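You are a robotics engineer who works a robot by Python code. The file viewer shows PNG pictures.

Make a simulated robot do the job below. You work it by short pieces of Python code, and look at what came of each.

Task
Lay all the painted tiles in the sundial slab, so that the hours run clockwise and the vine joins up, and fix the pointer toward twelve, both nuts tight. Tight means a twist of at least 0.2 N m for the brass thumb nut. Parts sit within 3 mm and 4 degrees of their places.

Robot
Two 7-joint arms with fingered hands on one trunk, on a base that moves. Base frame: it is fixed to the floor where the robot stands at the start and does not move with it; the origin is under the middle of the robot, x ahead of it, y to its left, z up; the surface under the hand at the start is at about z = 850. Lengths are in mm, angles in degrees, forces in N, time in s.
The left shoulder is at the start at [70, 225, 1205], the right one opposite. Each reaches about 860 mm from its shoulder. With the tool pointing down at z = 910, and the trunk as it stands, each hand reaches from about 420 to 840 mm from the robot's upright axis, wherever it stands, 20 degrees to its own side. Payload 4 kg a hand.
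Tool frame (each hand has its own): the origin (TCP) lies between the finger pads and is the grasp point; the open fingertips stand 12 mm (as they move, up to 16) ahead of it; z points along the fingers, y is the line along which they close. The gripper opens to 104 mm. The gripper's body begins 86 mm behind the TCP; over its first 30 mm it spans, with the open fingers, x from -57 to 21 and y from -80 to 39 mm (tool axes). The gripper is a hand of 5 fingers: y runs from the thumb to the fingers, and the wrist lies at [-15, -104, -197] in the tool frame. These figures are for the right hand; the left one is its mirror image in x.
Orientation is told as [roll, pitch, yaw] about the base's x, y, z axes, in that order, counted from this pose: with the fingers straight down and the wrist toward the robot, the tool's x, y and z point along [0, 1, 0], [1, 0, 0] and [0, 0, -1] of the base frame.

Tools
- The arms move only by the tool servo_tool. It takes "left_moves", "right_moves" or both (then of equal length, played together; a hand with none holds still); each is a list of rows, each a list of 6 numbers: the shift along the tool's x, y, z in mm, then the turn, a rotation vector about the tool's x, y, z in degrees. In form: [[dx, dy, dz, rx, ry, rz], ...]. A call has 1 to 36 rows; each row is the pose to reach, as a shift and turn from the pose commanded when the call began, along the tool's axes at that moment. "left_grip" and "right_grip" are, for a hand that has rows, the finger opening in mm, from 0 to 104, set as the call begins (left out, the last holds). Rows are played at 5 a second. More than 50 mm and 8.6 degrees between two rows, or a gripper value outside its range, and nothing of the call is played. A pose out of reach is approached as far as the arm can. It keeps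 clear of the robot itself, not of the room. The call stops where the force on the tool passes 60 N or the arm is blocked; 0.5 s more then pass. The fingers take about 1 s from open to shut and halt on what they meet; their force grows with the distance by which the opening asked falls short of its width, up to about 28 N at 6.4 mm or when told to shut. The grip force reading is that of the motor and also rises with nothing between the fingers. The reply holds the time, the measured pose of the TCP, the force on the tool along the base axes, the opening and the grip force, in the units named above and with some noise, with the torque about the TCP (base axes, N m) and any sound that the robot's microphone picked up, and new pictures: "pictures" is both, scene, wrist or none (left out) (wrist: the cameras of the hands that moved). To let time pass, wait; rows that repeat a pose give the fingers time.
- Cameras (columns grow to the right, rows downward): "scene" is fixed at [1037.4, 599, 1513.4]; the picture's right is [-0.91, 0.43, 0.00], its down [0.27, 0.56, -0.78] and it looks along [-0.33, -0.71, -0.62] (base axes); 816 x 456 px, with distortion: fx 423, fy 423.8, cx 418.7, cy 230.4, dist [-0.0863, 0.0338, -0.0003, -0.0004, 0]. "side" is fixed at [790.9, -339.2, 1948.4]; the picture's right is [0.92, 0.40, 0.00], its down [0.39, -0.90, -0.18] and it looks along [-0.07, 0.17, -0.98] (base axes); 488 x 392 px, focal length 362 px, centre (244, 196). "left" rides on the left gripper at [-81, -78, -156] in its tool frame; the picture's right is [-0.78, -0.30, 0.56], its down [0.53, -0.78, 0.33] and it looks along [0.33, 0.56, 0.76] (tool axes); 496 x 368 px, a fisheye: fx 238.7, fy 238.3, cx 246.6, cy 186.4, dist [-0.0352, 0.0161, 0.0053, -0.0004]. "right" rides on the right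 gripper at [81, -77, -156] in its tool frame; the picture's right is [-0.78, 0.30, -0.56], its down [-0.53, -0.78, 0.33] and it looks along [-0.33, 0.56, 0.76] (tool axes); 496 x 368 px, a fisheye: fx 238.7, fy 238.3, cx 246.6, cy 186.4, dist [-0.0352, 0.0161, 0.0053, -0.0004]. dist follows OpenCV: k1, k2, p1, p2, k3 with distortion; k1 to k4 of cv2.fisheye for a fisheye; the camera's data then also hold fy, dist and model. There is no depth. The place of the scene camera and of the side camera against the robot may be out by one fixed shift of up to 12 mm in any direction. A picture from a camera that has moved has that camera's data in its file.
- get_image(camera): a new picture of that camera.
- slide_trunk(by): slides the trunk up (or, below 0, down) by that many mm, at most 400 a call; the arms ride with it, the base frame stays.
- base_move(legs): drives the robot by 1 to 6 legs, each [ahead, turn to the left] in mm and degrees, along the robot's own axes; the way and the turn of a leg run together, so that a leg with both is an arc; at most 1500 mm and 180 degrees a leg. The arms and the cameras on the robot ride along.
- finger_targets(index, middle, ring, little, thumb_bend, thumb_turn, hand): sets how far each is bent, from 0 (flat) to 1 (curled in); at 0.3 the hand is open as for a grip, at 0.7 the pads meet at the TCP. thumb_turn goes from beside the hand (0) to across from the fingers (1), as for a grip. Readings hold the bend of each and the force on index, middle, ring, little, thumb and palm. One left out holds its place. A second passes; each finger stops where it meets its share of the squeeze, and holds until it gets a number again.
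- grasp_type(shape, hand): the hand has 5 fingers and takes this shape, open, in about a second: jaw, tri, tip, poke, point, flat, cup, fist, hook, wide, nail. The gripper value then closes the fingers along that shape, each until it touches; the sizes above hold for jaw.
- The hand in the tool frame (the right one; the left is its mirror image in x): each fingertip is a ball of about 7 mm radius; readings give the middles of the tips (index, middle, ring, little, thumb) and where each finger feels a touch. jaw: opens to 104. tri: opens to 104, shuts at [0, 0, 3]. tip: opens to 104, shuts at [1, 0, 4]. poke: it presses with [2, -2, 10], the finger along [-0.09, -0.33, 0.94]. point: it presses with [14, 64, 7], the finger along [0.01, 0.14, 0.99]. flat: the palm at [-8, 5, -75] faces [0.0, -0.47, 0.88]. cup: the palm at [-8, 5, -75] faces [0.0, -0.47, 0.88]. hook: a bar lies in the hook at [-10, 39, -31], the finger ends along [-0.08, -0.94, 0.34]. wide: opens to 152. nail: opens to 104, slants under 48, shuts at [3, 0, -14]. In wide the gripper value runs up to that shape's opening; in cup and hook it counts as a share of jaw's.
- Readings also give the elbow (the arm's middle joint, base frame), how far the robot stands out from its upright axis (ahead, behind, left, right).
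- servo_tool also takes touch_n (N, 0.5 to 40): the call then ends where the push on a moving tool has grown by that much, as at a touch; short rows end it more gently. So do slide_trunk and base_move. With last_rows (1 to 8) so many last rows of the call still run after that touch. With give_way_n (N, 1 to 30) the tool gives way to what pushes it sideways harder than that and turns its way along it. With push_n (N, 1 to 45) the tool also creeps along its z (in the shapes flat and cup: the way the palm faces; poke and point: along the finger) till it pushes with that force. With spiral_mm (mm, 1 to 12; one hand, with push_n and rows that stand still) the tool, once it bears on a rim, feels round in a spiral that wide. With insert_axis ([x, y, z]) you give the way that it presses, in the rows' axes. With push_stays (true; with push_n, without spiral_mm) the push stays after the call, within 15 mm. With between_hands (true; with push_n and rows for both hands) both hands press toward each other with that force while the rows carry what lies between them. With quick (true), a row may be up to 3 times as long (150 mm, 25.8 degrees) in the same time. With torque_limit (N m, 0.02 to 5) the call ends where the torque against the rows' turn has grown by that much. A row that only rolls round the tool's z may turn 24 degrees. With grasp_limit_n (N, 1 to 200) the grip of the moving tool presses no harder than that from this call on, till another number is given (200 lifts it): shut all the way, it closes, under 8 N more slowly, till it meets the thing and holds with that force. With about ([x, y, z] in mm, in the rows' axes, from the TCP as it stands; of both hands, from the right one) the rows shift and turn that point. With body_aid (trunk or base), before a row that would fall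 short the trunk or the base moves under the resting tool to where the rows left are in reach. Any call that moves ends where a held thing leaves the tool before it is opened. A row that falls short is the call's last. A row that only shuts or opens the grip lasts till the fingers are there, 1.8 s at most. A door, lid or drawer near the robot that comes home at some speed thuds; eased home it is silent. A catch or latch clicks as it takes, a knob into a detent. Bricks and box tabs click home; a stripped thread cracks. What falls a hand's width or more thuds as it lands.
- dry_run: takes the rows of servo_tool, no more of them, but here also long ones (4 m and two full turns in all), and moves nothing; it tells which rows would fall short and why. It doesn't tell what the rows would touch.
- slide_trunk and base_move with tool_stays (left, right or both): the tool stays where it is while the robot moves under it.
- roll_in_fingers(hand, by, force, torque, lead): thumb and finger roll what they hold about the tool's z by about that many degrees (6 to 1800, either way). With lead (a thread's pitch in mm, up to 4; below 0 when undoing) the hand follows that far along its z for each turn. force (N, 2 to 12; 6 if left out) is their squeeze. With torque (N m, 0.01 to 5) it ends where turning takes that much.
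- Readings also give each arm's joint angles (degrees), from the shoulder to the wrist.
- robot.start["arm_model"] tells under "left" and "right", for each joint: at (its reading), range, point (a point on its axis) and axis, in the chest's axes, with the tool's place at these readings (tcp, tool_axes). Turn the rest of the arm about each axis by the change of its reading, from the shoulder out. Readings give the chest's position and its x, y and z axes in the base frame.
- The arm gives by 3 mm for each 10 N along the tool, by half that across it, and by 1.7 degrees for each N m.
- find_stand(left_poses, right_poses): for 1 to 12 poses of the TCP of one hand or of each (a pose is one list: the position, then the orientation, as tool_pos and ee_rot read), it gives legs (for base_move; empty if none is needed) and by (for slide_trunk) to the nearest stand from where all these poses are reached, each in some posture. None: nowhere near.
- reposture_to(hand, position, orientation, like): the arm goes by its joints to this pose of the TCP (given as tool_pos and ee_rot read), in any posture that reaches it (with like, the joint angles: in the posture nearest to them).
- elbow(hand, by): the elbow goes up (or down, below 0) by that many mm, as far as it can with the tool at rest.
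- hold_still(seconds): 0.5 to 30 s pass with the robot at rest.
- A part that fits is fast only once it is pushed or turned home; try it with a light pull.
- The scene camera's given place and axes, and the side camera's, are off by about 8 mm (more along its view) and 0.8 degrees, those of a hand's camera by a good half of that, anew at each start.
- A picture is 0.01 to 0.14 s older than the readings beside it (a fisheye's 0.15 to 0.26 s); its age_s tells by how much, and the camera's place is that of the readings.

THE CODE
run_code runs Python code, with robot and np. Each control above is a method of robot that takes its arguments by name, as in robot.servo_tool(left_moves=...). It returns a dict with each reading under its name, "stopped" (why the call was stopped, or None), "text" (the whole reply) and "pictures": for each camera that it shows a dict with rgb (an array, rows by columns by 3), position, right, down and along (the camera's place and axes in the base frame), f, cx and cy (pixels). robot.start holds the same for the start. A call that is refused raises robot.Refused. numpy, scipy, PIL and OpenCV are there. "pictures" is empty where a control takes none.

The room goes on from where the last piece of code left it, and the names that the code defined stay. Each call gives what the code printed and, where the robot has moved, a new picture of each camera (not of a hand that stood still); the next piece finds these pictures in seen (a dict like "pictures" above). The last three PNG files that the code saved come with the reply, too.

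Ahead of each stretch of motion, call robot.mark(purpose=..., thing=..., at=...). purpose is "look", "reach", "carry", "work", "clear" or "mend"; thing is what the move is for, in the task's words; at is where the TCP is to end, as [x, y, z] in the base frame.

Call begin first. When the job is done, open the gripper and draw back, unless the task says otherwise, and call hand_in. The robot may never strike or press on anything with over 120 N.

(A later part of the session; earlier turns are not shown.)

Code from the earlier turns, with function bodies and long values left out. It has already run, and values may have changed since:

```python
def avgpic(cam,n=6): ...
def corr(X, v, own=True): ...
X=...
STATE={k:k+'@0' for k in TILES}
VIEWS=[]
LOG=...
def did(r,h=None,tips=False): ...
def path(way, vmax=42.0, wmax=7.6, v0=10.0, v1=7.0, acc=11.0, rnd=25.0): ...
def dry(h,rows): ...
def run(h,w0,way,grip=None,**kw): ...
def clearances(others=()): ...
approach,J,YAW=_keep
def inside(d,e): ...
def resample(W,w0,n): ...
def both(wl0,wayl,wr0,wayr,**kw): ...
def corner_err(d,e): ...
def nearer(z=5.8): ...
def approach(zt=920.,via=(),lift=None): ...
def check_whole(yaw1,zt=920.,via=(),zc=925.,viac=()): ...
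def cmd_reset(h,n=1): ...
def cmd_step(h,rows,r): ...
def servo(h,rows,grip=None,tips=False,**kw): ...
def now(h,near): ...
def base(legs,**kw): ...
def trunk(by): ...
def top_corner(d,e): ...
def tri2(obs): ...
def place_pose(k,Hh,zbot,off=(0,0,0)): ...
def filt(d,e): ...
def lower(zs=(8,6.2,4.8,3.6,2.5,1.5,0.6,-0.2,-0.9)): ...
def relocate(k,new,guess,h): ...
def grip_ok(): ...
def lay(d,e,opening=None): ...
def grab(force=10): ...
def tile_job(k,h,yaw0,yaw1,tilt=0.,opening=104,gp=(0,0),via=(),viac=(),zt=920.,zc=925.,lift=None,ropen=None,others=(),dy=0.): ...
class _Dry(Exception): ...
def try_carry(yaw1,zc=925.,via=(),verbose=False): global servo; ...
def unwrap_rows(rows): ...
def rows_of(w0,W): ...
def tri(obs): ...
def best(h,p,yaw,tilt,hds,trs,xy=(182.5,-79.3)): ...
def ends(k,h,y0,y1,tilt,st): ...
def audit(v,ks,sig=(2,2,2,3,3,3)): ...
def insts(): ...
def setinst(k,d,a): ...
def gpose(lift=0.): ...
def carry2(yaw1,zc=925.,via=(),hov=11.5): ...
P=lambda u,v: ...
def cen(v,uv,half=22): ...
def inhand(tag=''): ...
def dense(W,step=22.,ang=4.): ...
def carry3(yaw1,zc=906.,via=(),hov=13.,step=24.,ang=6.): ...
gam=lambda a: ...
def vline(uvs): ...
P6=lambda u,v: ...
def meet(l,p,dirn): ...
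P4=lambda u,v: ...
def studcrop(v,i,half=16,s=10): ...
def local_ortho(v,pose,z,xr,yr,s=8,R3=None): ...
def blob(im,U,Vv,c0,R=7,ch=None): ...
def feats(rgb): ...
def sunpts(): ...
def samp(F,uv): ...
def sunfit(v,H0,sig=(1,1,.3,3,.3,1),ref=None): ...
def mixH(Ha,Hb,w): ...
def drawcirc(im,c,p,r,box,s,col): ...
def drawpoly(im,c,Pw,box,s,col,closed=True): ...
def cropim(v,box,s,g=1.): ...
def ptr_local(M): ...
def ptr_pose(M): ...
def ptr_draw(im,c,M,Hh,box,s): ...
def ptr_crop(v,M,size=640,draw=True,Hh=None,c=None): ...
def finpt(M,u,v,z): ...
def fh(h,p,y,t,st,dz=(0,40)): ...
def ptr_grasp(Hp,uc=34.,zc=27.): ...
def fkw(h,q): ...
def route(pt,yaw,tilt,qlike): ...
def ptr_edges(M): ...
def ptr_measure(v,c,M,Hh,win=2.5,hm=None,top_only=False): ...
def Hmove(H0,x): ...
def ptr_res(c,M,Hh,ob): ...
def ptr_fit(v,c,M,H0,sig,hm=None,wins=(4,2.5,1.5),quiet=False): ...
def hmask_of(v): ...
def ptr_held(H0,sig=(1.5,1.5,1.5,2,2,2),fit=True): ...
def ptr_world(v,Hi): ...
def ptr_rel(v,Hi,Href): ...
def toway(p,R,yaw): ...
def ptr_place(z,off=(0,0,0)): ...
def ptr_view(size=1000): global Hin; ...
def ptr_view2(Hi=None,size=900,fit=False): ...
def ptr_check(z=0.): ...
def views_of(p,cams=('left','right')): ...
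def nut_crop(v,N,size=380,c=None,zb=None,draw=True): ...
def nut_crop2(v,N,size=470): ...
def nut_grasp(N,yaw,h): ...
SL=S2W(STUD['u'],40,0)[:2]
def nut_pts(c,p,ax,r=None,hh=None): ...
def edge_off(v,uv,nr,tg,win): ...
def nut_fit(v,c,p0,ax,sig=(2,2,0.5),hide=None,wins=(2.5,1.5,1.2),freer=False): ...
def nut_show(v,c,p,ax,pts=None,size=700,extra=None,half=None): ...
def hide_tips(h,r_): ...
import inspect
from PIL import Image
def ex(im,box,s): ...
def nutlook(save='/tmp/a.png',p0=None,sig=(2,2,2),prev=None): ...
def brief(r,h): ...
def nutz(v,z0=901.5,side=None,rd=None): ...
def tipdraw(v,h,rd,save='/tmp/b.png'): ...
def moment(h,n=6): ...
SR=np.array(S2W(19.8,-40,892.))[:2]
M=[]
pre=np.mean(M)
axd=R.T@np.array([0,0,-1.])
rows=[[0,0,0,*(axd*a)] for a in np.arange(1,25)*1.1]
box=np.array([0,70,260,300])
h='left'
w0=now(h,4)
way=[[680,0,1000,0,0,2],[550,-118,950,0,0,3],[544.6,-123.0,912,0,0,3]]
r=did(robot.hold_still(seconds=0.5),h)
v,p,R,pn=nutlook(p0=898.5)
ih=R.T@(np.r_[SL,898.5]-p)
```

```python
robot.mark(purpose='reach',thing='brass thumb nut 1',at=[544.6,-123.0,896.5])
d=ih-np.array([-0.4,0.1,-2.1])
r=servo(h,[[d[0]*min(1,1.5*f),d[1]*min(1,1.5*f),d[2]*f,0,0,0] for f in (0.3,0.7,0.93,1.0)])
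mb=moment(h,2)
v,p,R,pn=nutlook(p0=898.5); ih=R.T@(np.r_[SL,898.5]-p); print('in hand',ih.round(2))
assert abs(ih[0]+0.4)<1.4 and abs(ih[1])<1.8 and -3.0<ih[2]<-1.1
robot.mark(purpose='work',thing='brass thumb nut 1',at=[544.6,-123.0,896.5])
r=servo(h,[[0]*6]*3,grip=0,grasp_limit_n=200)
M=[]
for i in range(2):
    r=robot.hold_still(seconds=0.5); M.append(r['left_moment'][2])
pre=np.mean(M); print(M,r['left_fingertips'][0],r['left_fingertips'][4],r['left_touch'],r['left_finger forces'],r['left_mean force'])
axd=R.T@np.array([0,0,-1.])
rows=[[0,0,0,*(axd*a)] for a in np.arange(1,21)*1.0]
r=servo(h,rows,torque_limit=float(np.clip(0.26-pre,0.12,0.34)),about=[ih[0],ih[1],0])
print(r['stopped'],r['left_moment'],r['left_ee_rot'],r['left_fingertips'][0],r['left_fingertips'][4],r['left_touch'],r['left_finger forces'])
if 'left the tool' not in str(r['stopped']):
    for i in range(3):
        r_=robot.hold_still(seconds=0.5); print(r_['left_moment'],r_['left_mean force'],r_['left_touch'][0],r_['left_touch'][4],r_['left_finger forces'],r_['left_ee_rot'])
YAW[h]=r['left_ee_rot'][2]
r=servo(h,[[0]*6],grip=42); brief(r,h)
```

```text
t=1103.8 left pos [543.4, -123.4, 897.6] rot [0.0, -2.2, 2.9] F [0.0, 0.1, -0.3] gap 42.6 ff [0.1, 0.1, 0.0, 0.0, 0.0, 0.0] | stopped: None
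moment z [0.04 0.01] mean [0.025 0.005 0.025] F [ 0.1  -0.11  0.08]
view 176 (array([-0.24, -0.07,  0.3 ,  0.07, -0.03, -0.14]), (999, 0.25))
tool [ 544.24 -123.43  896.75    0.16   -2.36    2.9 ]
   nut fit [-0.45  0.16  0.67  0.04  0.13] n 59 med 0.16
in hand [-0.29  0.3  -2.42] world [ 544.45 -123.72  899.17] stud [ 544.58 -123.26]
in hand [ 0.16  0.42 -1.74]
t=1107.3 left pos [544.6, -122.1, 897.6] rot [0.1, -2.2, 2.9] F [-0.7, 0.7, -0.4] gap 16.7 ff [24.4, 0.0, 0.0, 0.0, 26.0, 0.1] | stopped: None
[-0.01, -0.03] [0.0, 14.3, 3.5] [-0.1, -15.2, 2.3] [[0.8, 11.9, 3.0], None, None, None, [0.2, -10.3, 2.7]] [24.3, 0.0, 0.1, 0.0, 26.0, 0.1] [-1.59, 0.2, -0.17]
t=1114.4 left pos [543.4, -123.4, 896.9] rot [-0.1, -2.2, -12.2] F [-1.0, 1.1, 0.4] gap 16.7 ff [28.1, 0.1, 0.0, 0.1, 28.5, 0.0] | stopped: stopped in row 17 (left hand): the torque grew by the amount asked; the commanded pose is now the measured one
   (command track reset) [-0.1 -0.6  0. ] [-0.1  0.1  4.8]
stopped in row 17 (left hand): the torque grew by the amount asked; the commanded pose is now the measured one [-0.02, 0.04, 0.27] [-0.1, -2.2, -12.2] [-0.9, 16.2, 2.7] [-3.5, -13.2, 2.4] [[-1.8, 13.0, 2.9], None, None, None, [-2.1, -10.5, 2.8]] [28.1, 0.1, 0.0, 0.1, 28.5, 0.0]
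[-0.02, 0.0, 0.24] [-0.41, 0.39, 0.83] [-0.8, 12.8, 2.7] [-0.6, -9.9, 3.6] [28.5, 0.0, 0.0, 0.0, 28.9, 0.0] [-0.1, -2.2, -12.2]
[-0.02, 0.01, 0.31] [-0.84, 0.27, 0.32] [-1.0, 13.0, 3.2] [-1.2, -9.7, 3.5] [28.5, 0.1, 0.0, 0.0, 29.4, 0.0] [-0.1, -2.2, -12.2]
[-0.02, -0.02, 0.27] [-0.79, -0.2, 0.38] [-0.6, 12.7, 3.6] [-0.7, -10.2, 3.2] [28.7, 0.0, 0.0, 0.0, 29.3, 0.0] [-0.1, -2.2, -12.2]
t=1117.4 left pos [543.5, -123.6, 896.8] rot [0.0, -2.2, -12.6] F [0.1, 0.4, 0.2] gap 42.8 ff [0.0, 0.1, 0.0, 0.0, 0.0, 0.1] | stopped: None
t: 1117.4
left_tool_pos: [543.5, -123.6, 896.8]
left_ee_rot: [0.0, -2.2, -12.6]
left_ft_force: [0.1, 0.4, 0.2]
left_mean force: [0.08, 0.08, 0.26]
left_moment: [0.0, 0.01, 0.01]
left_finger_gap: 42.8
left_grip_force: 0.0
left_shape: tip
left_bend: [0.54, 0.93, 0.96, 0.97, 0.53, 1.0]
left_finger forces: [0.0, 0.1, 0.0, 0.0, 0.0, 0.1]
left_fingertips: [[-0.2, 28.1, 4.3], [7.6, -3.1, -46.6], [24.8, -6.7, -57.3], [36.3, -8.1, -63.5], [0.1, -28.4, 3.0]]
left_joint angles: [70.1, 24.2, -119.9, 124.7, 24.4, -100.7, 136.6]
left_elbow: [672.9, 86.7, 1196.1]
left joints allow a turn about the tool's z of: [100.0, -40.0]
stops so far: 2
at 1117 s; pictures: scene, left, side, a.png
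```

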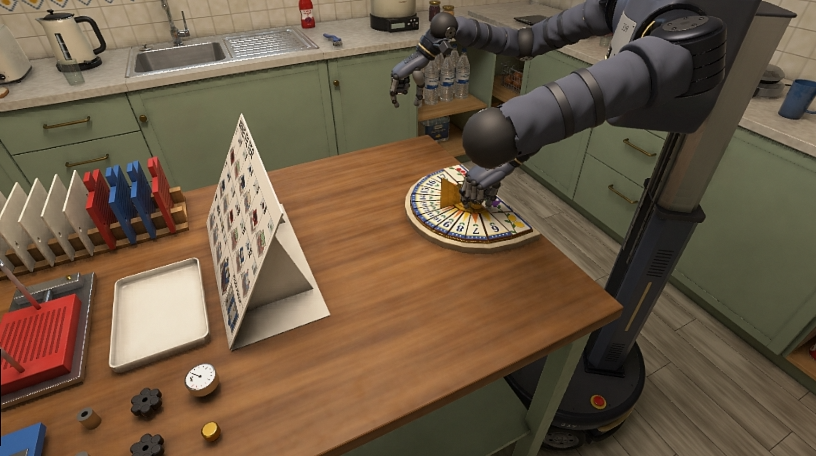

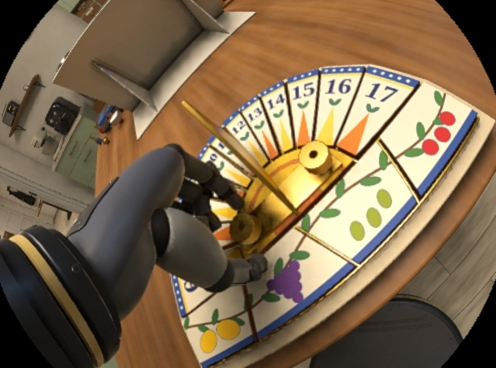

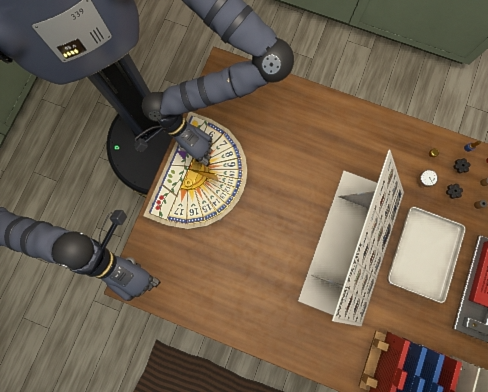

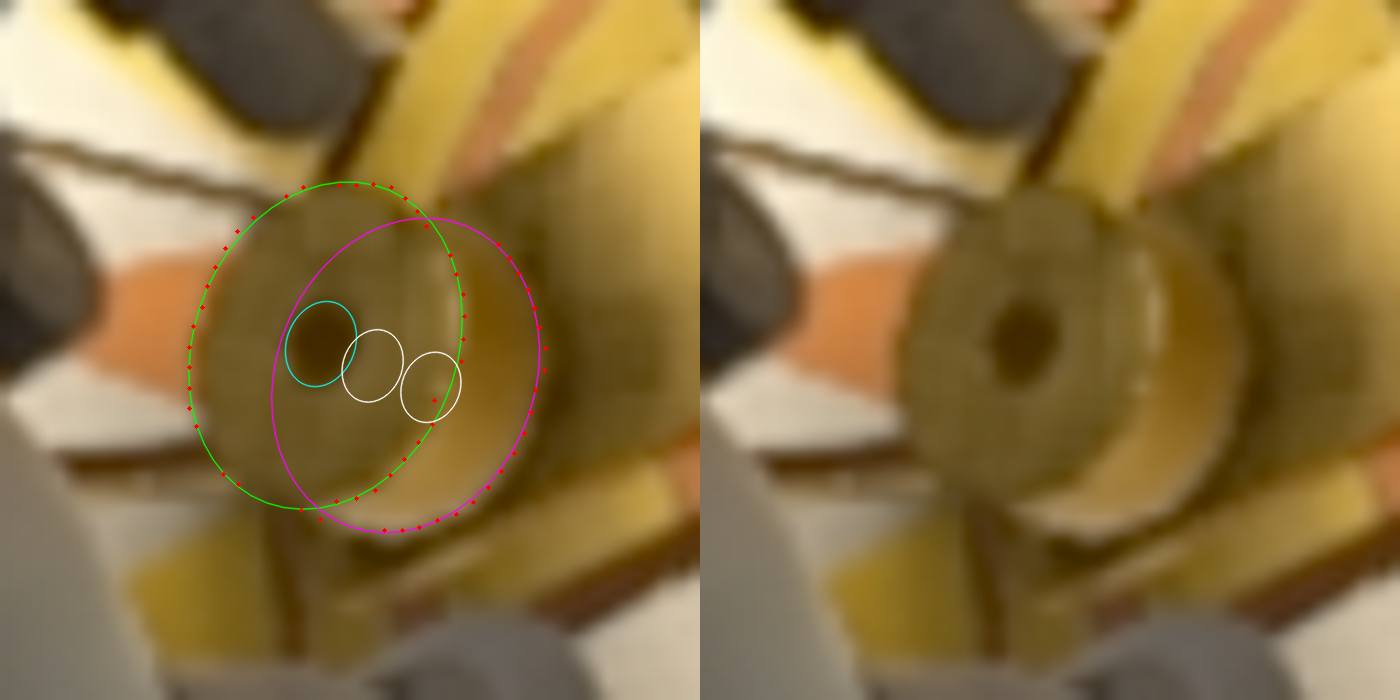

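```python
vf=ptr_check()
cmd_reset(h); w0=now(h,-12.6)
robot.mark(purpose='clear',thing='brass thumb nut 1',at=[800,60,1030])
r=run(h,w0,[[w0[0],w0[1]+2,950,0,-1,-12],[670,-40,1005,0,0,-12],[800,60,1030,0,0,-12]],None); YAW[h]=-12
r=did(robot.hold_still(seconds=1.0),h)
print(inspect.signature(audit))
for cam,box,s in (('scene',(390,140,560,270),7),('side',(125,95,265,240),7)):
    a=avgpic(cam,6); rgb=np.clip(a['rgb'],0,255).astype(np.uint8)
    Image.fromarray(rgb[box[1]:box[3],box[0]:box[2]]).resize(((box[2]-box[0])*s,(box[3]-box[1])*s),Image.LANCZOS).save(f'/tmp/f_{cam}.png')
```

```text
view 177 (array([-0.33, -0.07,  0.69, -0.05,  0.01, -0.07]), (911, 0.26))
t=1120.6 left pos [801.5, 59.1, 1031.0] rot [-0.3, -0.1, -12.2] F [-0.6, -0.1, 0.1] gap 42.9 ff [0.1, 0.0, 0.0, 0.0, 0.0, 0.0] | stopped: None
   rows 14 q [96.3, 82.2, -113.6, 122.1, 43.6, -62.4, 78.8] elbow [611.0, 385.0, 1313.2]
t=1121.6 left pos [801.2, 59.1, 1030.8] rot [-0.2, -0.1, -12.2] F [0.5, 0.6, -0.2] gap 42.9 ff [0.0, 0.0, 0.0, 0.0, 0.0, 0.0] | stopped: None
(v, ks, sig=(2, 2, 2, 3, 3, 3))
at 1122 s; pictures: scene, left, side, f_scene.png, f_side.png
```

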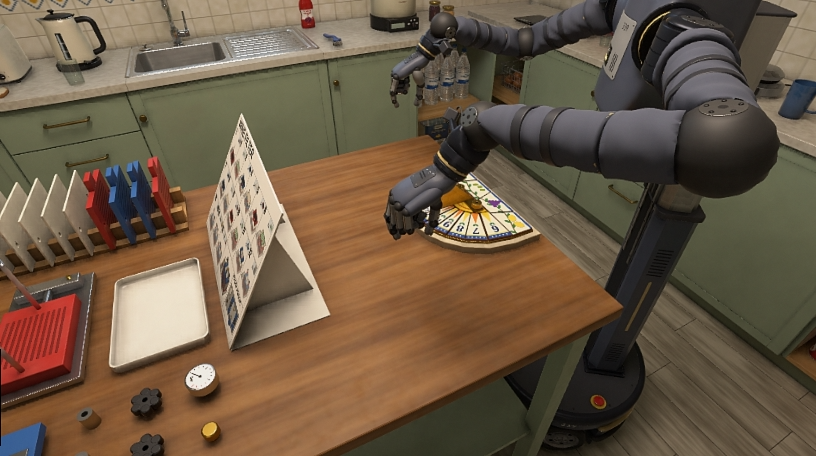

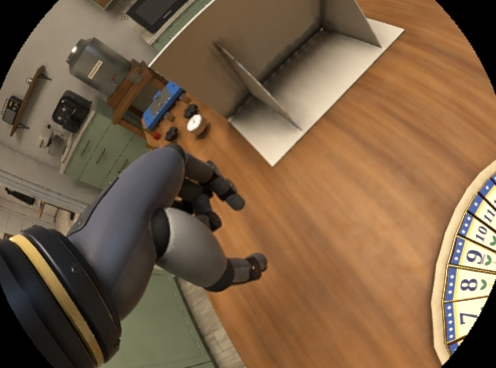

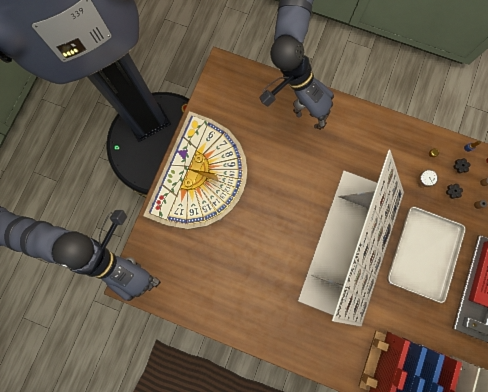

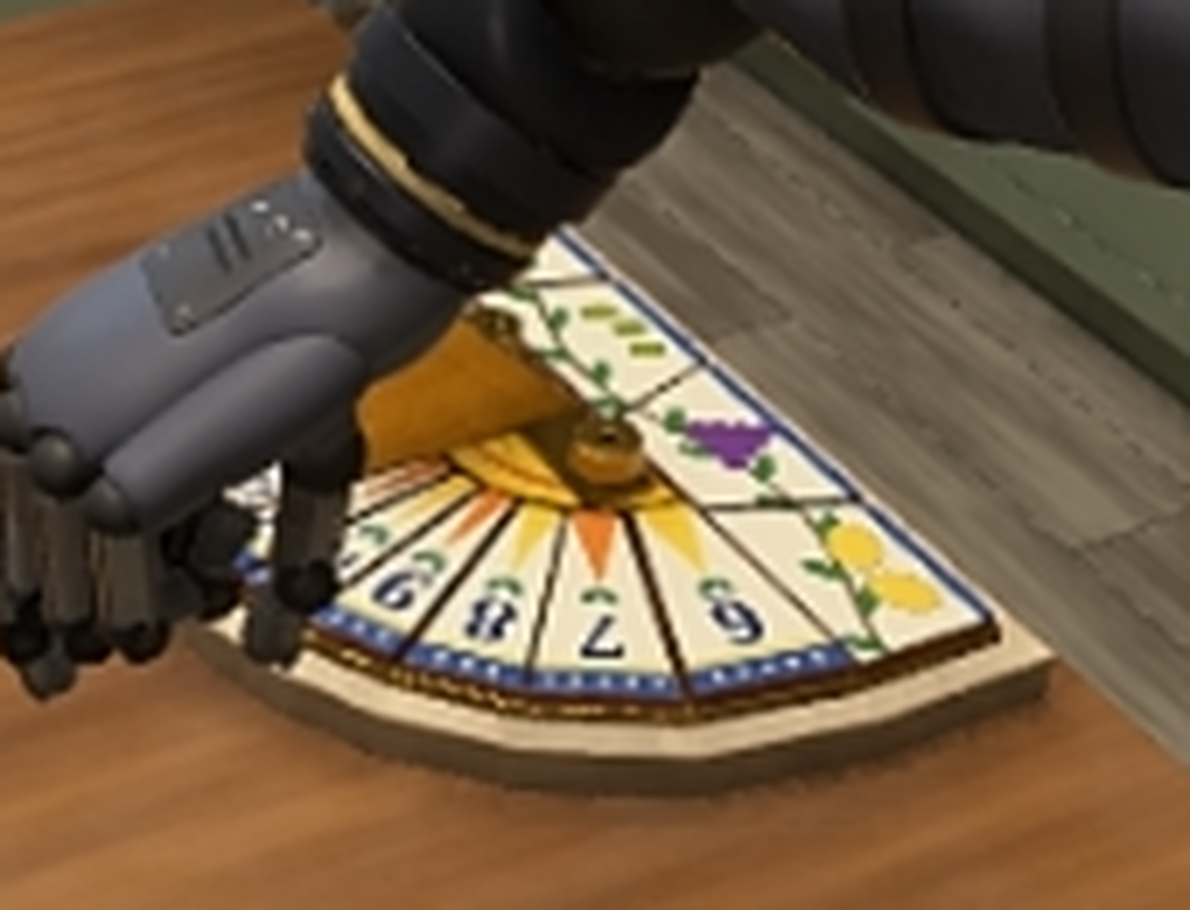

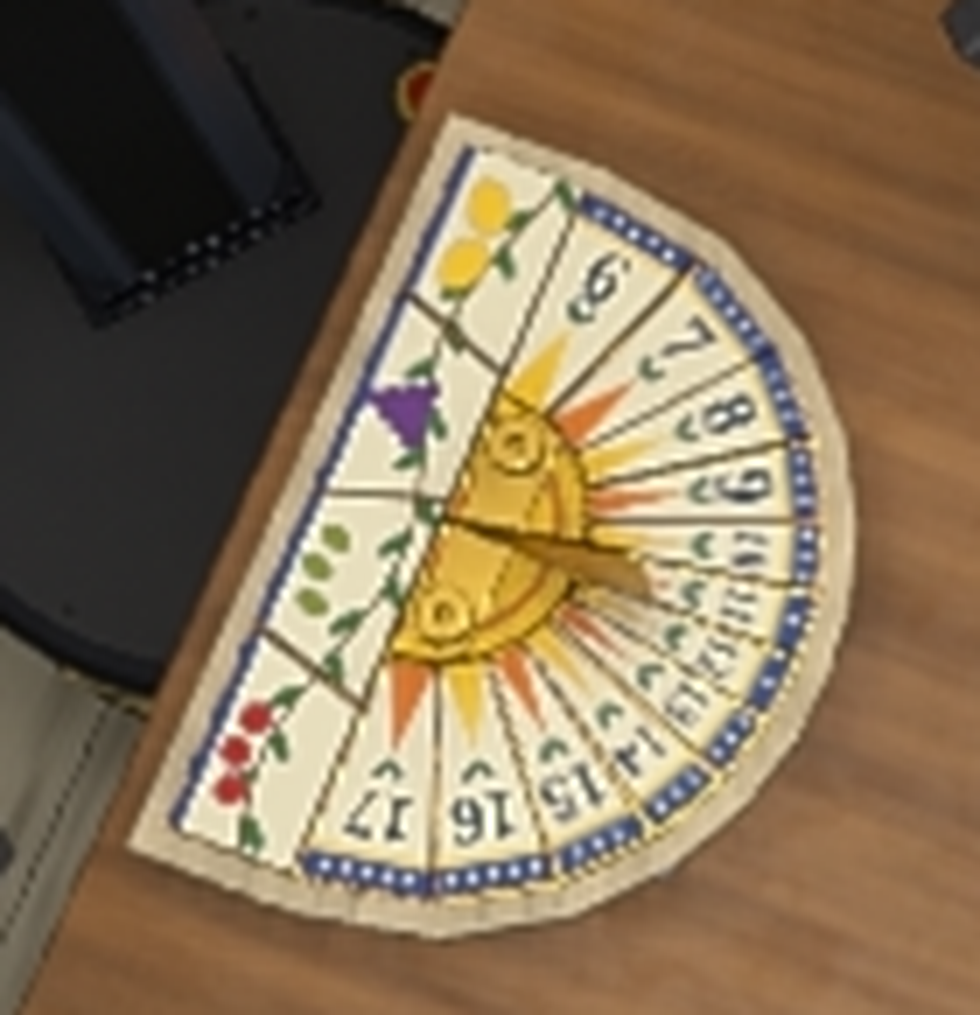

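```python
print(list(STATE.keys()))
byid={v_['id']:v_ for v_ in (VIEWS if isinstance(VIEWS,list) else VIEWS.values())}
for vid in (177,175,173,170):
    print('--- view',vid)
    try: out=audit(byid[vid],list(STATE.keys()))
    except Exception as e: print('err',repr(e))
print([l for l in LOG[-1]['text'].split('\n') if 'force' in l or 'gap' in l or 'stops' in l])
print([ (r_['t'],l) for r_ in LOG for l in r_['text'].split('\n') if r_['t']>746 and ('sound' in l.lower() or 'crack' in l.lower() or 'thud' in l.lower() or 'heard' in l.lower())])
```

```text
['6', '7', '8', '9', '10', '11', '12', '13', '14', '15', '16', '17', 'lemon', 'grape', 'olive', 'cherry', 'sun']
--- view 177
   6pattern fit: change [-0.22  0.04 -0.85  0.02 -0.33  0.32] ncc 0.977 n 2560
   7pattern fit: change [-0.54 -0.99 -1.34  3.16  5.41 -1.54] ncc 0.964 n 606
   8pattern fit: change [ 1.63  0.52 -0.59 -2.04  0.85  0.79] ncc 0.972 n 772
   9pattern fit: change [-0.49 -0.6  -0.52  0.02 -0.17 -0.08] ncc 0.601 n 127
   10pattern fit: change [ 5.82 -1.08 -4.63 -1.41 -1.27 -0.33] ncc 0.656 n 3175
<string>:26: RuntimeWarning: invalid value encountered in scalar divide
<string>:30: RuntimeWarning: invalid value encountered in scalar divide
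   11pattern fit: change [0. 0. 0. 0. 0. 0.] ncc nan n 0
   12pattern fit: change [ 1.74 -0.27 -0.36  0.48 -0.04 -0.13] ncc 0.893 n 1792
   13pattern fit: change [ 1.05  0.4  -0.97  0.25 -0.34 -0.29] ncc 0.956 n 3962
   14pattern fit: change [ 1.87  1.48 -2.75  0.27 -0.63  0.68] ncc 0.954 n 4869
   15pattern fit: change [ 2.91  1.1  -2.46  0.09 -0.82 -0.71] ncc 0.938 n 5952
   16pattern fit: change [-0.07 -0.3  -0.42 -0.06 -0.03 -0.37] ncc 0.976 n 7676
   17pattern fit: change [ 0.21  0.35 -0.04 -0.01 -0.03 -0.39] ncc 0.981 n 9054
   lemonpattern fit: change [ 0.56  1.22 -0.7   0.29 -0.51 -0.35] ncc 0.966 n 10828
   grapepattern fit: change [-0.49 -0.5  -0.13  0.07  0.39  0.53] ncc 0.947 n 9015
   olivepattern fit: change [-0.45  0.32 -0.04  0.27  0.45 -0.03] ncc 0.976 n 9882
   cherrypattern fit: change [ 0.55 -0.72 -0.01 -0.11  0.37  0.16] ncc 0.989 n 10459
   sunpattern fit: change [ 3.1  -2.28 -1.67 -0.76  3.2  -5.16] ncc 0.668 n 605
--- view 175
   6pattern fit: change [-0.49 -0.02 -1.    2.25 -0.6   1.11] ncc 0.936 n 619
   7pattern fit: change [-3.56 -1.01 -1.82  6.17 11.64 -2.5 ] ncc 0.954 n 1435
   8pattern fit: change [ 0.25  0.38  0.5  -0.59 -0.34 -0.34] ncc 0.939 n 866
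   9pattern fit: change [  4.27  -0.23  -4.55 -11.27   0.12  -0.63] ncc 0.624 n 3898
   10pattern fit: change [ 1.22 -0.26 -0.49 -0.63 -0.19 -0.29] ncc 0.950 n 893
   11pattern fit: change [0. 0. 0. 0. 0. 0.] ncc nan n 0
   12pattern fit: change [ 1.82  0.08 -0.52 -0.14 -0.3   0.01] ncc 0.927 n 2308
   13pattern fit: change [ 0.82  0.61 -0.93  0.15 -0.37 -0.39] ncc 0.967 n 3962
   14pattern fit: change [ 0.51  1.47 -1.96  0.41 -0.46  0.63] ncc 0.967 n 4869
   15pattern fit: change [ 0.82  0.32 -0.57  0.17 -0.3  -0.47] ncc 0.957 n 5954
   16pattern fit: change [-0.41 -0.52 -0.12  0.21  0.04 -0.33] ncc 0.984 n 7707
   17pattern fit: change [ 0.08  0.08  0.19  0.03  0.18 -0.34] ncc 0.980 n 9054
   lemonpattern fit: change [ 0.2   1.09 -0.22  0.06 -0.57 -0.35] ncc 0.972 n 9797
   grapepattern fit: change [-0.72 -0.25 -0.2   0.07 -0.06  0.47] ncc 0.963 n 8996
   olivepattern fit: change [-0.71  0.42  0.03  0.47  0.42 -0.03] ncc 0.972 n 9877
   cherrypattern fit: change [ 0.27 -0.62  0.17 -0.14  0.6   0.16] ncc 0.984 n 9850
   sunpattern fit: change [ 1.53  0.31 -0.53 -2.48  1.36 -3.12] ncc 0.838 n 607
--- view 173
   6pattern fit: change [-0.89  0.95  1.01 -0.65  0.88 -0.12] ncc 0.975 n 9164
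   7pattern fit: change [ 1.95 -1.17 -1.05  0.26 -0.51  0.13] ncc 0.961 n 7336
   8pattern fit: change [ 1.76 -0.25 -1.03 -0.19 -0.56  0.19] ncc 0.967 n 6152
   9pattern fit: change [ 2.83 -1.89 -3.63  0.09 -1.56  0.39] ncc 0.972 n 4810
   10pattern fit: change [ 3.77 -1.87 -3.36  0.01 -1.39  0.55] ncc 0.946 n 3955
   11pattern fit: change [ 2.55 -0.36 -1.11 -0.55 -0.62  0.23] ncc 0.929 n 2517
   12pattern fit: change [ 0.45  0.38  0.46  0.19 -0.27 -0.01] ncc 0.694 n 38
   13pattern fit: change [ 0.59 -0.06 -0.34  0.99 -0.4   0.3 ] ncc 0.926 n 429
   14pattern fit: change [ 7.62  0.23 -7.74  1.45 -2.23  0.88] ncc 0.645 n 4288
   15pattern fit: change [ 1.32 -0.08  1.3  -0.23  2.19 -0.31] ncc 0.838 n 161
   16pattern fit: change [ 1.88 -0.45 -1.78 -7.45  5.65  0.4 ] ncc 0.851 n 521
   17pattern fit: change [-0.01 -0.49 -0.71 -0.62 -0.93  0.07] ncc 0.794 n 488
   lemonpattern fit: change [ 0.15  0.87  0.    0.76  0.08 -0.38] ncc 0.949 n 10247
   grapepattern fit: change [-0.81 -0.47 -0.1  -0.3  -0.04  0.35] ncc 0.983 n 9640
   olivepattern fit: change [-0.86  0.4   0.12  0.06  0.34 -0.21] ncc 0.976 n 8209
   cherrypattern fit: change [ 0.08 -0.92 -0.17  0.08 -0.14  0.19] ncc 0.977 n 9095
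   sunpattern fit: change [ 1.11 -0.46 -0.18  0.35  1.17 -1.22] ncc 0.834 n 794
--- view 170
   6pattern fit: change [-0.96  1.06  1.89 -0.73  1.59 -0.06] ncc 0.962 n 9139
   7pattern fit: change [ 1.41 -0.76 -0.41  0.24 -0.47  0.01] ncc 0.972 n 7380
   8pattern fit: change [ 0.68  0.38  0.44 -0.57 -0.07 -0.03] ncc 0.977 n 6152
   9pattern fit: change [ 0.81 -1.15 -1.94  0.03 -1.2   0.18] ncc 0.985 n 4810
   10pattern fit: change [ 2.05 -1.55 -2.26 -0.08 -1.09  0.32] ncc 0.971 n 3955
   11pattern fit: change [ 5.31 -2.26 -5.64  1.25 -2.26  0.85] ncc 0.956 n 2825
   12pattern fit: change [ 1.17  0.06 -0.16 -0.36 -0.58 -0.51] ncc 0.857 n 791
   13pattern fit: change [0. 0. 0. 0. 0. 0.] ncc nan n 0
   14pattern fit: change [-0.99  0.39 -0.14  0.95 -0.05  0.86] ncc 0.969 n 3462
   15pattern fit: change [ 0.62  0.59 -1.17  3.02 -1.72  0.29] ncc 0.514 n 2182
   16pattern fit: change [ 1.48 -1.15 -4.75 -5.92  5.59 -0.77] ncc 0.945 n 1300
   17pattern fit: change [ 0.85 -0.23  0.68 -0.1   0.95  0.95] ncc 0.590 n 150
   lemonpattern fit: change [-0.1  -0.03  2.35 -4.21 -4.62 -0.  ] ncc 0.863 n 8998
   grapepattern fit: change [-1.07 -0.51  0.11 -0.18  1.14  0.42] ncc 0.983 n 9640
   olivepattern fit: change [-1.02  0.58  0.48  0.37  0.69 -0.23] ncc 0.973 n 8204
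   cherrypattern fit: change [-0.13 -1.07 -0.29  0.18  0.23  0.25] ncc 0.967 n 7626
   sunpattern fit: change [ 1.22 -0.08 -0.83  0.65  1.66  0.5 ] ncc 0.813 n 1090
['left_ft_force: [0.5, 0.6, -0.2]', 'left_mean force: [-0.04, 0.04, -0.02]', 'left_finger_gap: 42.9', 'left_grip_force: 0.1', 'left_finger forces: [0.0, 0.0, 0.0, 0.0, 0.0, 0.0]', 'right_ft_force: [0.3, -0.2, 0.2]', 'right_mean force: [0.18, -0.33, -0.06]', 'right_finger_gap: 41.6', 'right_grip_force: 0.1', 'right_finger forces: [0.1, 0.0, 0.1, 0.1, 0.1, 0.0]', 'stops so far: 2']
[]
at 1122 s; pictures: none, as the robot has not moved
```

```python
sg=(3,3,0.02,0.02,0.02,3)
audit(byid[173],['6','7','8','9','10','11','lemon','grape','sun'],sg)
audit(byid[175],['12','13','14','15','16','17','olive','cherry'],sg)
```

```text
6pattern fit: change [-0.55  0.54 -0.01 -0.01  0.02  0.22] ncc 0.975 n 9164
   7pattern fit: change [ 1.36 -0.69 -0.    0.   -0.   -0.13] ncc 0.960 n 7333
   8pattern fit: change [ 1.06  0.23  0.   -0.   -0.01 -0.04] ncc 0.966 n 6152
   9pattern fit: change [-0.07 -0.28  0.    0.   -0.01 -0.29] ncc 0.970 n 4810
   10pattern fit: change [ 0.81 -0.53  0.    0.   -0.01 -0.01] ncc 0.944 n 3955
   11pattern fit: change [ 1.55  0.03  0.   -0.   -0.    0.01] ncc 0.927 n 2522
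   lemonpattern fit: change [ 0.16  0.94  0.01  0.01 -0.01 -0.49] ncc 0.947 n 10256
   grapepattern fit: change [-0.83 -0.47 -0.   -0.   -0.    0.4 ] ncc 0.983 n 9640
   sunpattern fit: change [ 0.76 -0.27 -0.    0.    0.   -1.42] ncc 0.830 n 793
   12pattern fit: change [ 1.38 -0.08  0.    0.   -0.    0.1 ] ncc 0.927 n 2313
   13pattern fit: change [ 0.02  0.28  0.    0.   -0.   -0.26] ncc 0.967 n 3962
   14pattern fit: change [-1.13  0.68 -0.01  0.    0.01  0.78] ncc 0.967 n 4869
   15pattern fit: change [ 0.43  0.08  0.    0.   -0.01 -0.36] ncc 0.957 n 5954
   16pattern fit: change [-0.51 -0.57 -0.    0.01  0.01 -0.37] ncc 0.984 n 7704
   17pattern fit: change [ 0.14  0.15 -0.   -0.    0.01 -0.39] ncc 0.980 n 9054
   olivepattern fit: change [-0.72  0.45 -0.    0.    0.   -0.11] ncc 0.971 n 9877
   cherrypattern fit: change [ 0.3  -0.71  0.   -0.01  0.    0.22] ncc 0.984 n 9858
at 1122 s; pictures: none, as the robot has not moved
```

Request:
hand_in()

```text
Handed in.
```

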